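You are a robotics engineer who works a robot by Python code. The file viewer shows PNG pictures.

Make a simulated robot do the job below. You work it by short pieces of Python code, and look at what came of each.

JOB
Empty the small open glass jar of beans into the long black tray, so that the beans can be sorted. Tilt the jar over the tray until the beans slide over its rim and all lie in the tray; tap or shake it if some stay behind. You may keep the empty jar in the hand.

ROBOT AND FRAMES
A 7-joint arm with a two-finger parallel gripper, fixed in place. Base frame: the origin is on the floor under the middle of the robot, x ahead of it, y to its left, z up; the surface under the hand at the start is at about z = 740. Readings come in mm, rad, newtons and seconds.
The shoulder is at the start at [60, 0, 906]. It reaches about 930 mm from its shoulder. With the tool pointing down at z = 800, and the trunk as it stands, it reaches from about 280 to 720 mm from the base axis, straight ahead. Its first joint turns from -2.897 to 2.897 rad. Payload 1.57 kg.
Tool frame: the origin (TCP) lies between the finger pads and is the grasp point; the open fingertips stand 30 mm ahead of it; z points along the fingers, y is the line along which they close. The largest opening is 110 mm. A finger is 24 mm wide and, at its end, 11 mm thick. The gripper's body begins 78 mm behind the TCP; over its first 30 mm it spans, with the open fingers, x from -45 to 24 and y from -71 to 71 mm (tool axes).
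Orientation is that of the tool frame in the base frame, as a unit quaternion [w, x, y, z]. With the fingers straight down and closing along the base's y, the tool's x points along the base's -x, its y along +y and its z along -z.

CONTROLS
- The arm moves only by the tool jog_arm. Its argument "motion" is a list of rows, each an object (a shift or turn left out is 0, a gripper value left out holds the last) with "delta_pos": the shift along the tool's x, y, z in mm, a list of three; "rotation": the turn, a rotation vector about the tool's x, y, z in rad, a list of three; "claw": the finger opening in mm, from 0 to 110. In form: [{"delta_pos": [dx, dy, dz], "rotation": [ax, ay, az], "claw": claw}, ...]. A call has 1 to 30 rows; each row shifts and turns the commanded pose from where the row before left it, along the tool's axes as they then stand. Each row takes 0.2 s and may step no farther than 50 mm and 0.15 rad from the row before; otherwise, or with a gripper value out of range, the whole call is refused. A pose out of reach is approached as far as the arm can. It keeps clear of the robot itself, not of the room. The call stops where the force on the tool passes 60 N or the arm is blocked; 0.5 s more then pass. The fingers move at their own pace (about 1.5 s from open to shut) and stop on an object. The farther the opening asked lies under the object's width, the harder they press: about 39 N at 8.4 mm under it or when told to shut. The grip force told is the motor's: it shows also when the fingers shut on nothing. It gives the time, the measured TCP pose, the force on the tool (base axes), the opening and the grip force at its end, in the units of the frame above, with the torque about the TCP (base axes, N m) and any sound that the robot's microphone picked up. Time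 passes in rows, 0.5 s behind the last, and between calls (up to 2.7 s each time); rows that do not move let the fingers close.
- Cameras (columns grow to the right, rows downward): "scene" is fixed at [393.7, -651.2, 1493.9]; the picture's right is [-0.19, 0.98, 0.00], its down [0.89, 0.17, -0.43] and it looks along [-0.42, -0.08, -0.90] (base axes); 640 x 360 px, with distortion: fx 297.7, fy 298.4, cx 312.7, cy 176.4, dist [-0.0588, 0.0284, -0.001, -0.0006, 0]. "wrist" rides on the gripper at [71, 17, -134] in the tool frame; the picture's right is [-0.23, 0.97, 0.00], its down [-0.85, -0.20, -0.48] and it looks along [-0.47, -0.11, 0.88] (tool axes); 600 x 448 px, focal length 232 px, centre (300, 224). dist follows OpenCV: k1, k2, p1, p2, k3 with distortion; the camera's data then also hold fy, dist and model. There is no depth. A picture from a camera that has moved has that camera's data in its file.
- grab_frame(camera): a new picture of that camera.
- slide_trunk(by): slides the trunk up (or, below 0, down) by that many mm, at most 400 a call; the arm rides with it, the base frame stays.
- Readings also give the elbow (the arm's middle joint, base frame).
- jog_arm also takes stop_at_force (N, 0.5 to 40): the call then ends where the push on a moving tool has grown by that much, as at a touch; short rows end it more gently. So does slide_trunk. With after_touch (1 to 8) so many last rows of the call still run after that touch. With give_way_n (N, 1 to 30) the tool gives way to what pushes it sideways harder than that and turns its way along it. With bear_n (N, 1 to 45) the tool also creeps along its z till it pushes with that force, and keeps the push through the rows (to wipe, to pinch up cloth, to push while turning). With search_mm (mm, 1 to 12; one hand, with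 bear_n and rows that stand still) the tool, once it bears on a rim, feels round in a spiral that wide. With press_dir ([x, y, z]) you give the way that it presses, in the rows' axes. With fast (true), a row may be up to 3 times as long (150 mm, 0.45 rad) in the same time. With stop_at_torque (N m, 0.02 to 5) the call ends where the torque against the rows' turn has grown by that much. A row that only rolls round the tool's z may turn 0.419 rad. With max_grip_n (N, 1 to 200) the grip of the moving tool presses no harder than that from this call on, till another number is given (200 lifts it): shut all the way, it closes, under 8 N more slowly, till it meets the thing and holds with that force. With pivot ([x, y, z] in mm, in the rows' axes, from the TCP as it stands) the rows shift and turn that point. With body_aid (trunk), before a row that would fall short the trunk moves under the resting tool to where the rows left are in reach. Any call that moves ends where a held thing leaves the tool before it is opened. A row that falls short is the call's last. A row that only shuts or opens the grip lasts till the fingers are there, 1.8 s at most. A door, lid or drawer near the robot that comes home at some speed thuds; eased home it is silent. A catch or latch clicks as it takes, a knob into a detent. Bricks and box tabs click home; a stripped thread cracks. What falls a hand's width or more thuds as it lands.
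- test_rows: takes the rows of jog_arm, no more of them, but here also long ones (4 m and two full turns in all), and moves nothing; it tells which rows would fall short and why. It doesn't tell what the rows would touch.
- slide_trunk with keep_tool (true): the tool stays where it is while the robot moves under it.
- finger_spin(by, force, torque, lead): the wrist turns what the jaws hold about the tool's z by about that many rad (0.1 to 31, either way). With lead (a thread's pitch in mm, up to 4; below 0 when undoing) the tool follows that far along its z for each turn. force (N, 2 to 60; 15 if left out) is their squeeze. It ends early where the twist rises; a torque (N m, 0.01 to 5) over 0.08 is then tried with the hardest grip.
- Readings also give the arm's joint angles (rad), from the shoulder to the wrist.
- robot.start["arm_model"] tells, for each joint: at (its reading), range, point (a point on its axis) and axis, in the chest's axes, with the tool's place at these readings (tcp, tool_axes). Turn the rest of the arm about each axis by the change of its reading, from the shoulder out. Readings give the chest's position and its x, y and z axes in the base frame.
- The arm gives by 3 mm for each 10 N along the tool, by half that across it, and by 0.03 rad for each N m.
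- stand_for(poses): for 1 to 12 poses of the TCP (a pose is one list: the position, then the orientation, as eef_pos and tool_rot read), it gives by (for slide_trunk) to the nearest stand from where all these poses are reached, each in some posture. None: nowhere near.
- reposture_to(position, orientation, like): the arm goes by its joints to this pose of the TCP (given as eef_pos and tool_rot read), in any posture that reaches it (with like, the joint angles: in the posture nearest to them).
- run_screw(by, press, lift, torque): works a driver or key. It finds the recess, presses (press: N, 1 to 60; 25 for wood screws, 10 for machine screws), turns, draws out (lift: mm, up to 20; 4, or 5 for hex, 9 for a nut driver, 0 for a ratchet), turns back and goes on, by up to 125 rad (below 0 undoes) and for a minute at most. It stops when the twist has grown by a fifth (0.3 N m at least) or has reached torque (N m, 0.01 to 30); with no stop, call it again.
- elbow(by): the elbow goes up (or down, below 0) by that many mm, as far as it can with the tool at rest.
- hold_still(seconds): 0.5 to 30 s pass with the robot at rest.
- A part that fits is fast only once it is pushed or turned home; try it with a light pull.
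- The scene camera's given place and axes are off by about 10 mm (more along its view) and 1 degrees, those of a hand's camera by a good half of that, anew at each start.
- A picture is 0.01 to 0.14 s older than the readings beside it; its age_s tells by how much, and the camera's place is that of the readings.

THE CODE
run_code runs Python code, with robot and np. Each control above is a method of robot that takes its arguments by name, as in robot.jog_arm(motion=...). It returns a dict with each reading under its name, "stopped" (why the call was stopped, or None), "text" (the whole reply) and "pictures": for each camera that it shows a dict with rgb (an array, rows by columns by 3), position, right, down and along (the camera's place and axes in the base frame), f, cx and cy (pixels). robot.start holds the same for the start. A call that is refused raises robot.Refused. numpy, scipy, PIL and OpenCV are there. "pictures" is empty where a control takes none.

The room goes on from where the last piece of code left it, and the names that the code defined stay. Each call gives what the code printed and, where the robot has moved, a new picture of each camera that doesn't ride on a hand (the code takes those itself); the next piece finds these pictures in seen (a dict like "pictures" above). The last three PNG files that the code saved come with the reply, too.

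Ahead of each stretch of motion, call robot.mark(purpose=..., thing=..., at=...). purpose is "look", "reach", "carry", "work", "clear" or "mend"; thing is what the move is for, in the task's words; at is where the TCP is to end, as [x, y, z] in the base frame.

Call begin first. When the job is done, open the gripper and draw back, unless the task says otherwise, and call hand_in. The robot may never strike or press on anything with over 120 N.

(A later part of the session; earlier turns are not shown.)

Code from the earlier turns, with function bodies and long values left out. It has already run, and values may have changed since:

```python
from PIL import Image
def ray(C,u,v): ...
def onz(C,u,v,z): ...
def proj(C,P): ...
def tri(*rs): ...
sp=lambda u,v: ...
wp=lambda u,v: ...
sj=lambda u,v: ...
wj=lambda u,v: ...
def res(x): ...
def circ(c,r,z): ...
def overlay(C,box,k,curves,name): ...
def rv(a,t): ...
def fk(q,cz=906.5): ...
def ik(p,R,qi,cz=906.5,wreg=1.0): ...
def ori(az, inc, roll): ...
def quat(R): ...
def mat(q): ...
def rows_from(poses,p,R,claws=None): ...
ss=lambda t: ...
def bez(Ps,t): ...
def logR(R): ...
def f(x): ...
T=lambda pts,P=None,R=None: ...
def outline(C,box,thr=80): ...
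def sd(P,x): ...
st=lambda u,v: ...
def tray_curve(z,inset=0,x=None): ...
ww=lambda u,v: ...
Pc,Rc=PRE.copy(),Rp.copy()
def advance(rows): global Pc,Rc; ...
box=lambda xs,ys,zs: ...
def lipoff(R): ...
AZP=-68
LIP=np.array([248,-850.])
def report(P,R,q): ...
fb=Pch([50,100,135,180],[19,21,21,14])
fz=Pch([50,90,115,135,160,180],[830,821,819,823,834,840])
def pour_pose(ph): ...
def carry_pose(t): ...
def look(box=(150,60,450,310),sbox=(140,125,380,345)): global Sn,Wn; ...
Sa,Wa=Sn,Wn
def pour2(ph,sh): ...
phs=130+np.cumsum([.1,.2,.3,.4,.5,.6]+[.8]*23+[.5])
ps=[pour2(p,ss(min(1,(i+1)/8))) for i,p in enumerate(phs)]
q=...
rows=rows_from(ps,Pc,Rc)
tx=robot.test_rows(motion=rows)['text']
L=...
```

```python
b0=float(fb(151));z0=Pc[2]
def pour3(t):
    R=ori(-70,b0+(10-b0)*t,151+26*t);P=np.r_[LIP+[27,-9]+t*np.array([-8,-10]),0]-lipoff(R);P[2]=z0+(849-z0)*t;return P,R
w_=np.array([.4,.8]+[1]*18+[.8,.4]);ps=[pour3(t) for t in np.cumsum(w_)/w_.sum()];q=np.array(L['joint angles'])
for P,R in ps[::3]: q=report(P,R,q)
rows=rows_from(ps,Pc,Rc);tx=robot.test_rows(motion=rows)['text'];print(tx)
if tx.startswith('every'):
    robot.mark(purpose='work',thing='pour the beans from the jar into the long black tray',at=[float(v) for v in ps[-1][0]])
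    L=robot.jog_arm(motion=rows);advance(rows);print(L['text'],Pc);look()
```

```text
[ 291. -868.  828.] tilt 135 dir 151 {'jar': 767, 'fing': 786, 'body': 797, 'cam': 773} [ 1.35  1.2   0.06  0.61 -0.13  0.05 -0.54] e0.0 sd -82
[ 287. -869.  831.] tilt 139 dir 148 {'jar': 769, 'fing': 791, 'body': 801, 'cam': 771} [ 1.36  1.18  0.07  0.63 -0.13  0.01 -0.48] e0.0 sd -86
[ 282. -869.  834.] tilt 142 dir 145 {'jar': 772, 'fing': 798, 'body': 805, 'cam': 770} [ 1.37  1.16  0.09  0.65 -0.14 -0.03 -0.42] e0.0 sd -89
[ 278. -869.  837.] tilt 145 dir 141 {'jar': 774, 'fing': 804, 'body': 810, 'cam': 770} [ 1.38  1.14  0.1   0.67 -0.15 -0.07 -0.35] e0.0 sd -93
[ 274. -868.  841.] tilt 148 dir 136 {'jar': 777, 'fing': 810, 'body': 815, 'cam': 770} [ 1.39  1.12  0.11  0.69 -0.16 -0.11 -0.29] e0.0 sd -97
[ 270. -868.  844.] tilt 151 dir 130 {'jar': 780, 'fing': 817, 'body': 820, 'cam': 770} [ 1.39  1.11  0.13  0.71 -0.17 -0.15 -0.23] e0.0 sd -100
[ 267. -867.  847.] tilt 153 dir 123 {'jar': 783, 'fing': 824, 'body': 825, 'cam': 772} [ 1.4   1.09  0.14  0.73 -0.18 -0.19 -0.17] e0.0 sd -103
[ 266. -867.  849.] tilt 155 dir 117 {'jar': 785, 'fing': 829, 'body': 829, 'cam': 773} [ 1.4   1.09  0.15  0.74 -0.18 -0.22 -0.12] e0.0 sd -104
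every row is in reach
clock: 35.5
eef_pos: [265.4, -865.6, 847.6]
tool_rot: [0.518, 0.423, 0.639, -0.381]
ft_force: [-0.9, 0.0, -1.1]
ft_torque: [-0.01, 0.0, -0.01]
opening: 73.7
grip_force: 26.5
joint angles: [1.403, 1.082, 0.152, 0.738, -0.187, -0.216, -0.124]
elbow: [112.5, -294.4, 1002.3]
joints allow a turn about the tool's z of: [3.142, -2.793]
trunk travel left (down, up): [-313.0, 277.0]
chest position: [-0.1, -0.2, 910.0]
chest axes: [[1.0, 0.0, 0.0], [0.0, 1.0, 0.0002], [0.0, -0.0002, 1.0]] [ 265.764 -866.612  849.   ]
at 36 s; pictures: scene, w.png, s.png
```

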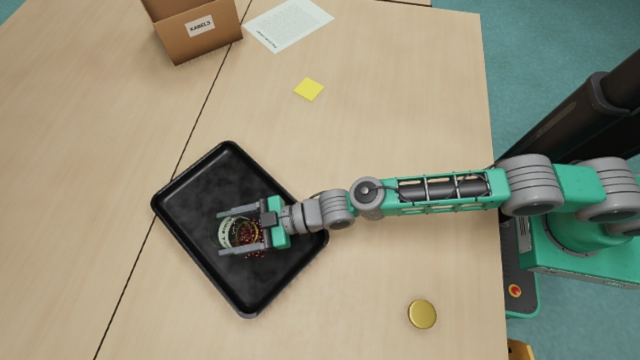

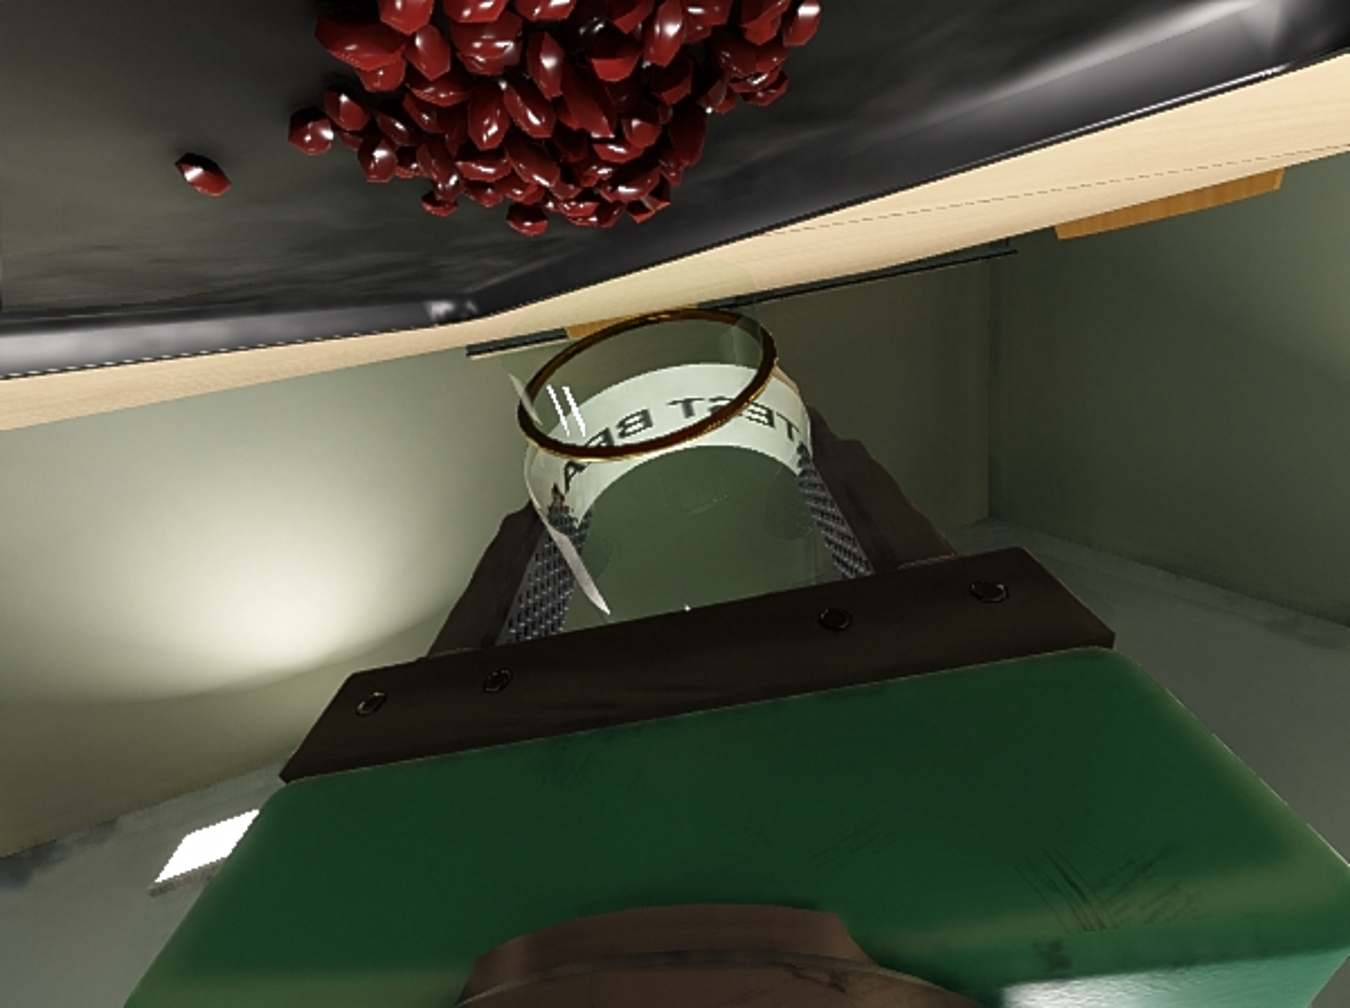

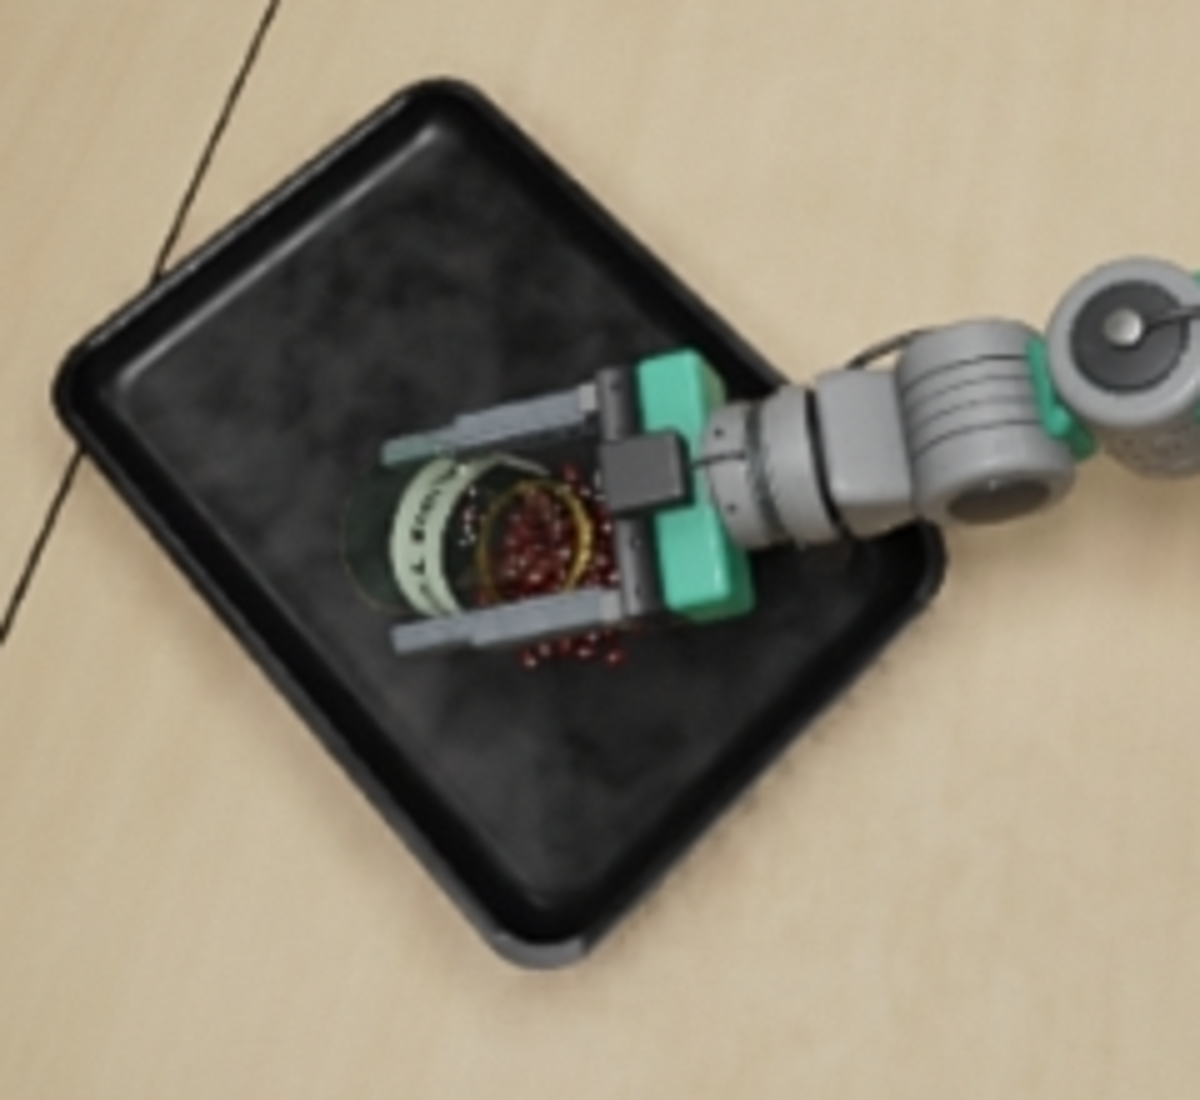

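```python
PE=np.array([185,-560,900.]);Ps=Pc.copy()
def back(t):
    P=bez([Ps,Ps+[-5,25,60],PE+[25,-100,5],PE],t)
    return P,ori(-70-42*t**1.3,10+5*t,177*(1-t))
ps=[back(ss(t)) for t in np.linspace(0,1,31)[1:]]
w_=np.array([.15,.4,.65,.85]+[1]*21+[.85,.65,.4,.15]);ps=[back(t) for t in np.cumsum(w_)/w_.sum()]
q=np.array(L['joint angles'])
for P,R in ps[::4]: q=report(P,R,q)
rows=rows_from(ps,Pc,Rc);print(max(np.linalg.norm(r['rotation']) for r in rows));tx=robot.test_rows(motion=rows)['text'];print(tx)
if tx.startswith('every'):
    robot.mark(purpose='clear',thing='empty jar, away from the long black tray',at=[float(v) for v in PE])
    L=robot.jog_arm(motion=rows);advance(rows);print(L['text'],Pc);look()
    Image.fromarray(Sn['rgb']).resize((1920,1080),Image.BICUBIC).save('sf.png')
```

```text
[ 266. -866.  850.] tilt 155 dir 120 {'jar': 786, 'fing': 829, 'body': 829, 'cam': 773} [ 1.4   1.08  0.15  0.74 -0.18 -0.22 -0.14] e0.0 sd -105
[ 262. -851.  868.] tilt 145 dir 152 {'jar': 805, 'fing': 831, 'body': 826, 'cam': 788} [ 1.38  0.94  0.2   0.86 -0.11 -0.24 -0.47] e0.0 sd -116
[ 252. -814.  886.] tilt 121 dir 167 {'jar': 831, 'fing': 834, 'body': 828, 'cam': 822} [ 1.32  0.73  0.27  1.08  0.04 -0.31 -0.9 ] e0.0 sd -124
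[ 239. -763.  896.] tilt 95 dir 169 {'jar': 856, 'fing': 840, 'body': 839, 'cam': 870} [ 1.25  0.53  0.32  1.31  0.23 -0.36 -1.28] e0.0 sd -89
[ 223. -704.  901.] tilt 68 dir 167 {'jar': 849, 'fing': 845, 'body': 844, 'cam': 911} [ 1.15  0.36  0.36  1.51  0.47 -0.37 -1.62] e0.0 sd -49
[ 207. -643.  903.] tilt 41 dir 164 {'jar': 843, 'fing': 854, 'body': 853, 'cam': 946} [ 1.03  0.25  0.37  1.68  0.72 -0.32 -1.93] e0.0 sd 2
[ 192. -586.  901.] tilt 14 dir 160 {'jar': 848, 'fing': 870, 'body': 875, 'cam': 975} [ 0.91  0.19  0.37  1.79  0.96 -0.21 -2.25] e0.0 sd 60
[ 185. -560.  900.] tilt 0 dir -73 {'jar': 854, 'fing': 880, 'body': 891, 'cam': 986} [ 0.85  0.19  0.37  1.83  1.06 -0.13 -2.43] e0.0 sd 87
0.12110740659374931
every row is in reach
clock: 41.7
eef_pos: [185.4, -559.4, 899.2]
tool_rot: [-0.505, -0.444, 0.658, -0.338]
ft_force: [-0.8, 0.0, -1.7]
ft_torque: [-0.02, 0.01, -0.01]
opening: 73.7
grip_force: 25.8
joint angles: [0.845, 0.159, 0.417, 1.796, 1.059, -0.124, -2.438]
elbow: [155.1, -105.5, 1175.6]
joints allow a turn about the tool's z of: [5.585, -0.524]
trunk travel left (down, up): [-313.0, 277.0]
chest position: [0.0, -0.1, 910.0]
chest axes: [[1.0, 0.0, -0.0001], [0.0, 1.0, 0.0001], [0.0001, -0.0001, 1.0]] [ 185. -560.  900.]
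at 42 s; pictures: scene, w.png, s.png, sf.png
```

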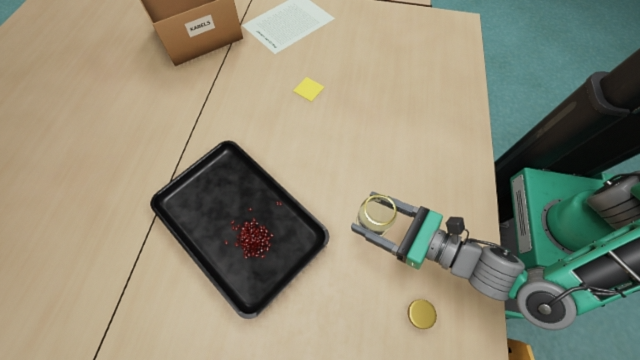

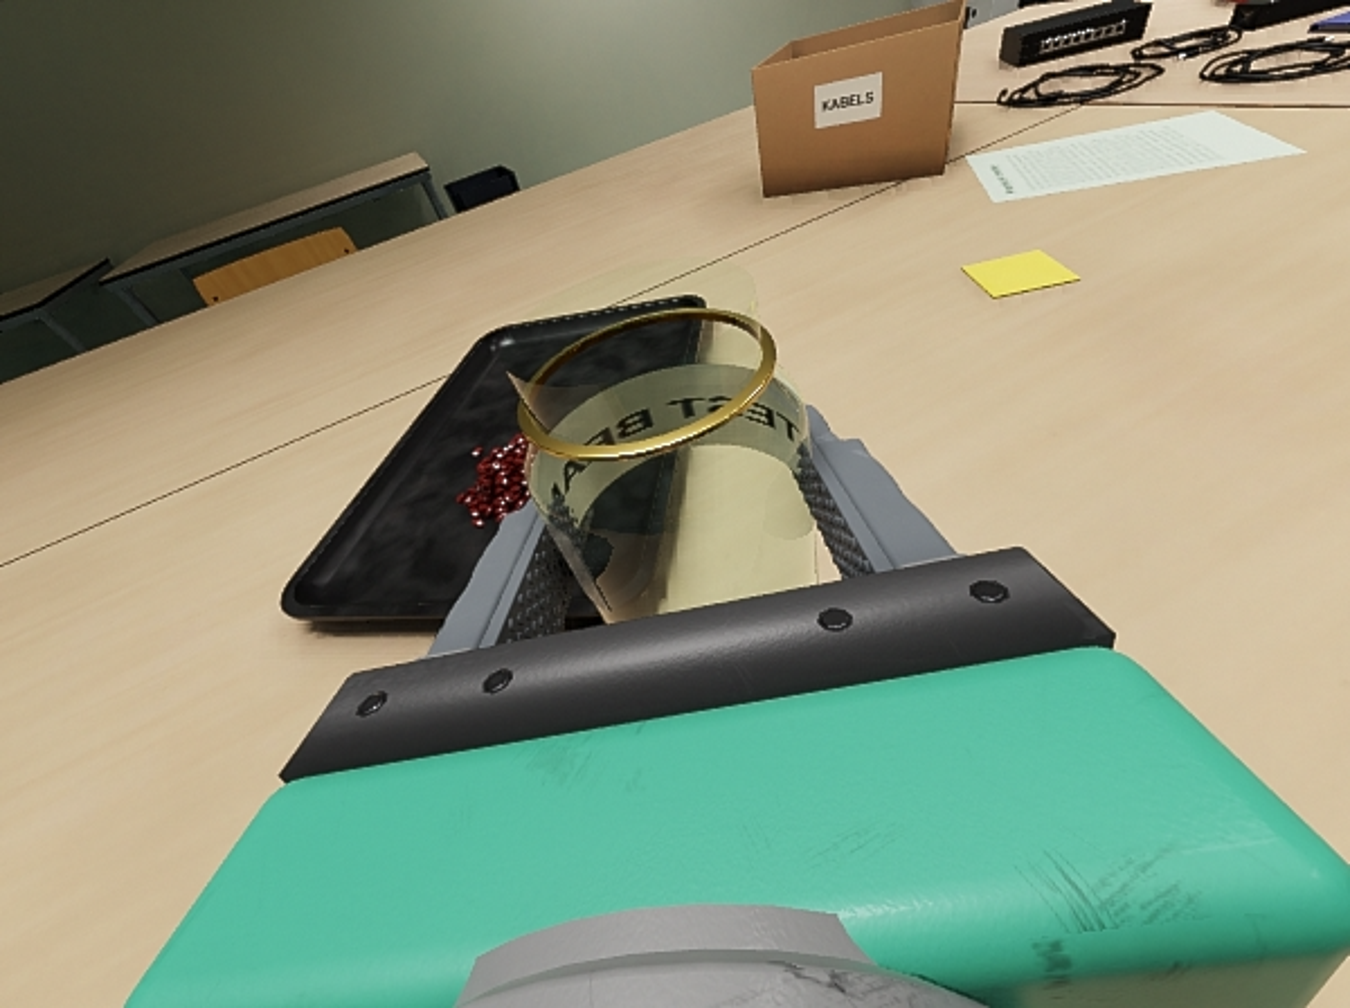

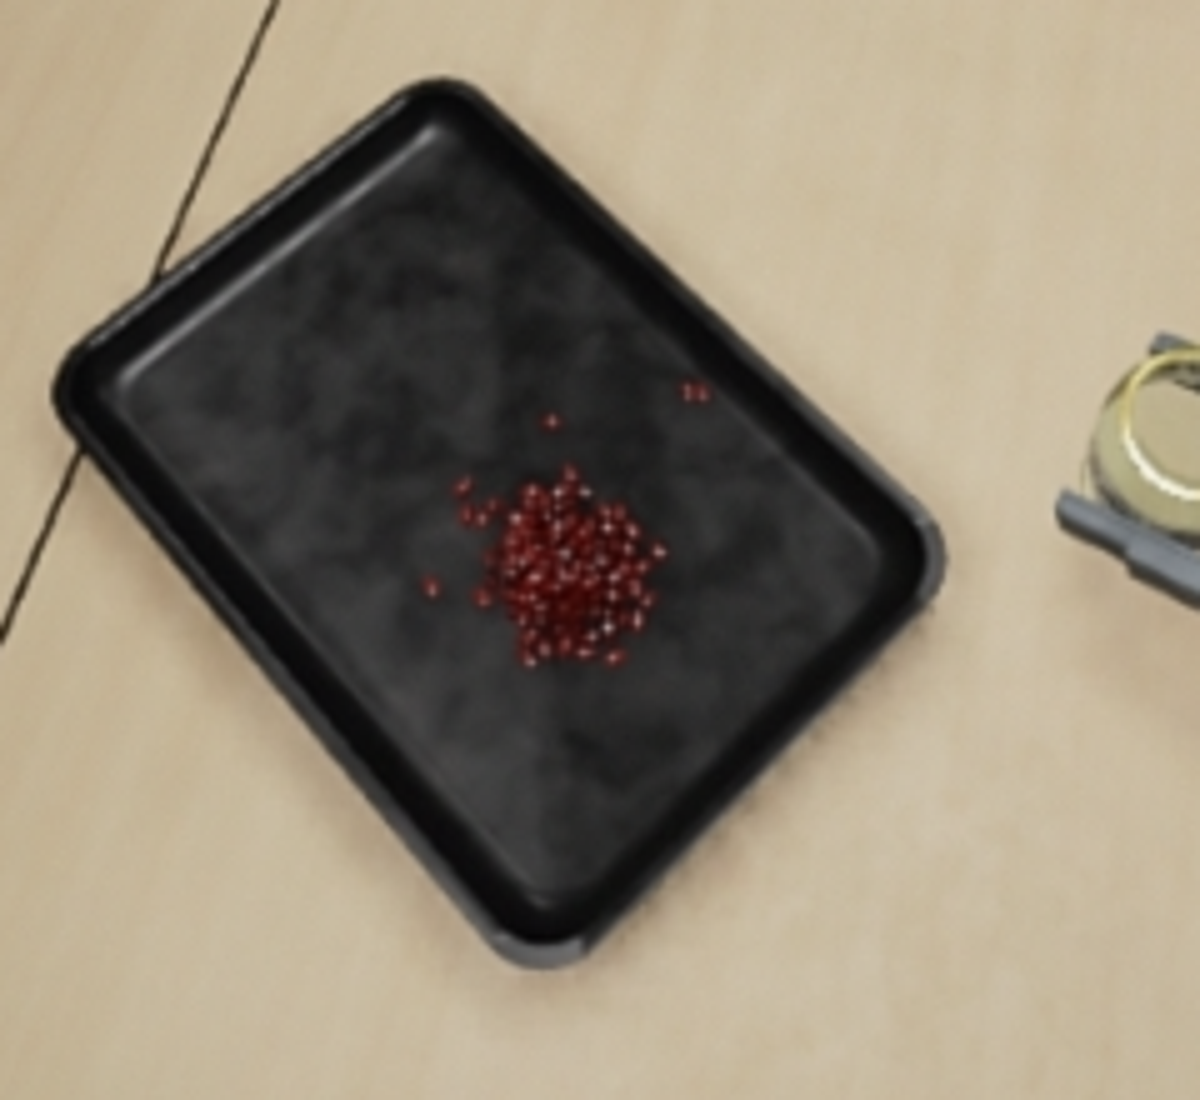

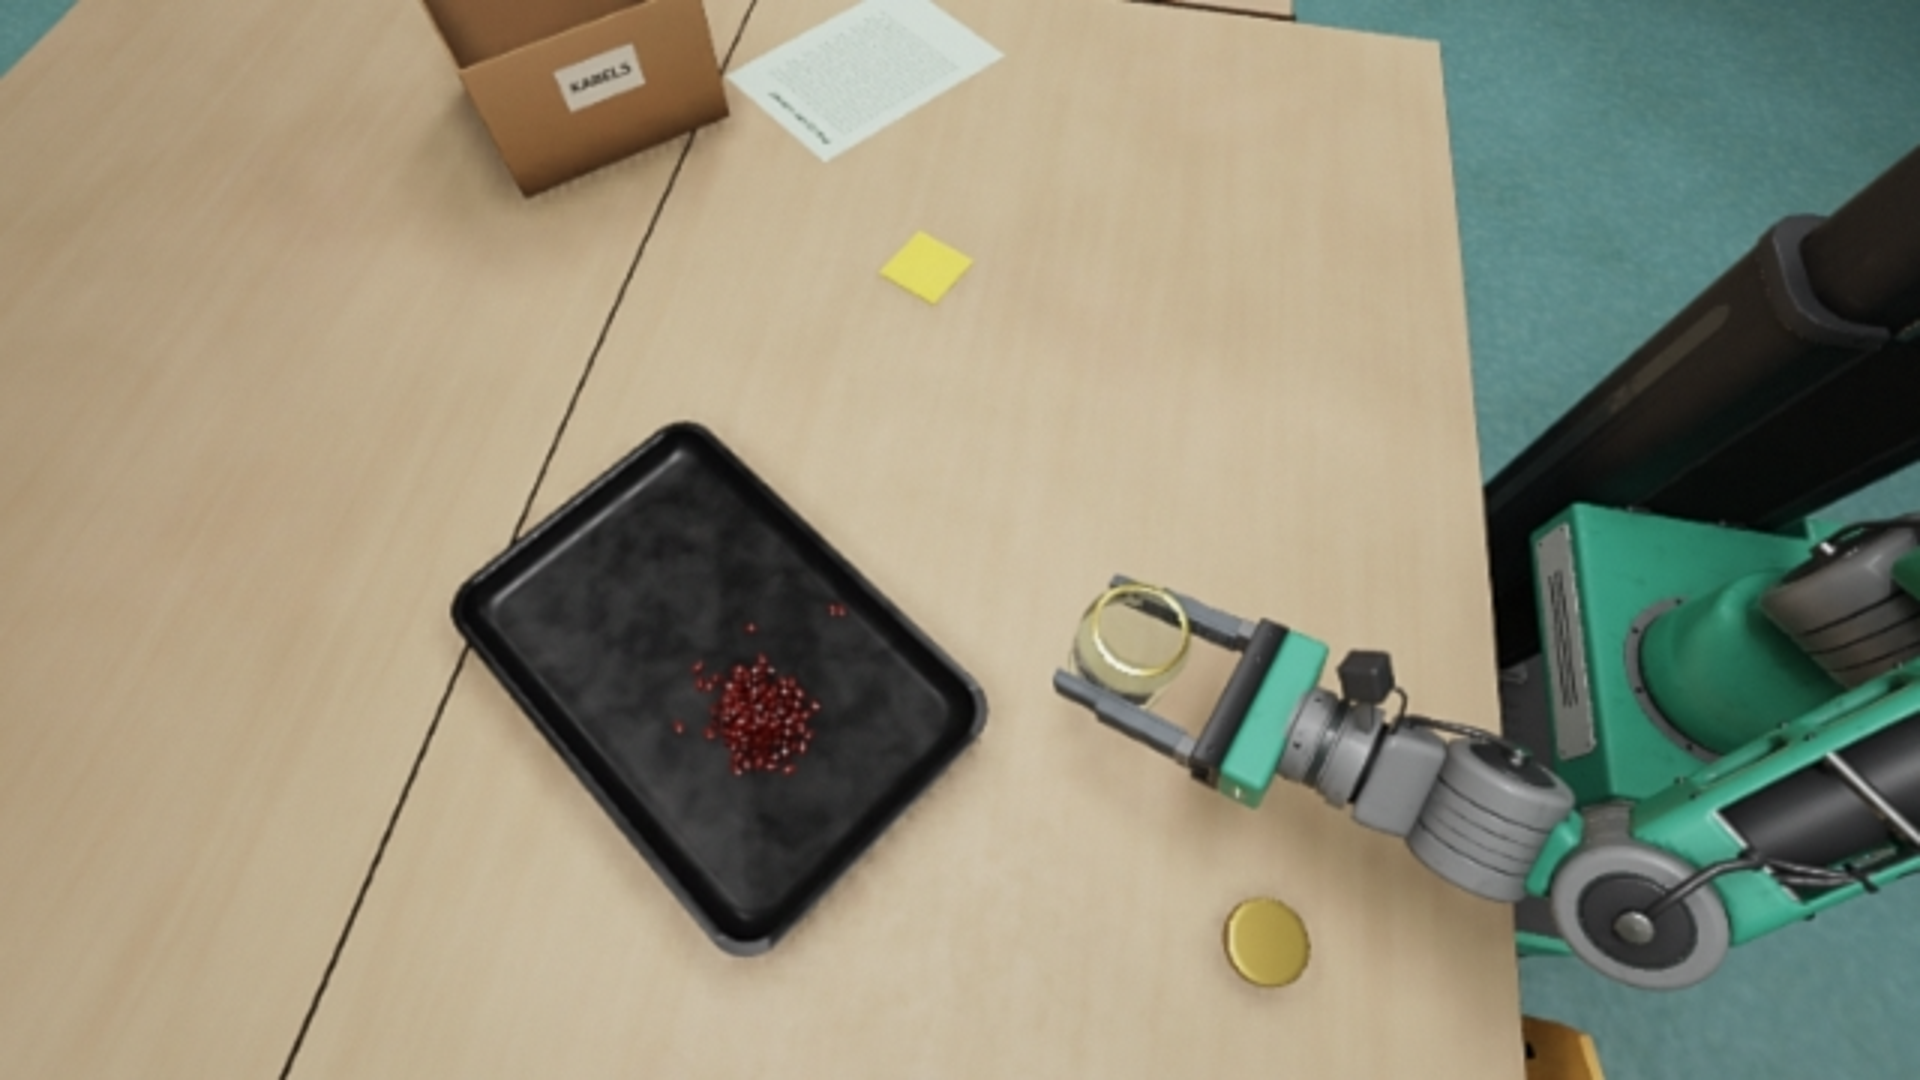

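Request:
hand_in()

```text
Handed in.
```

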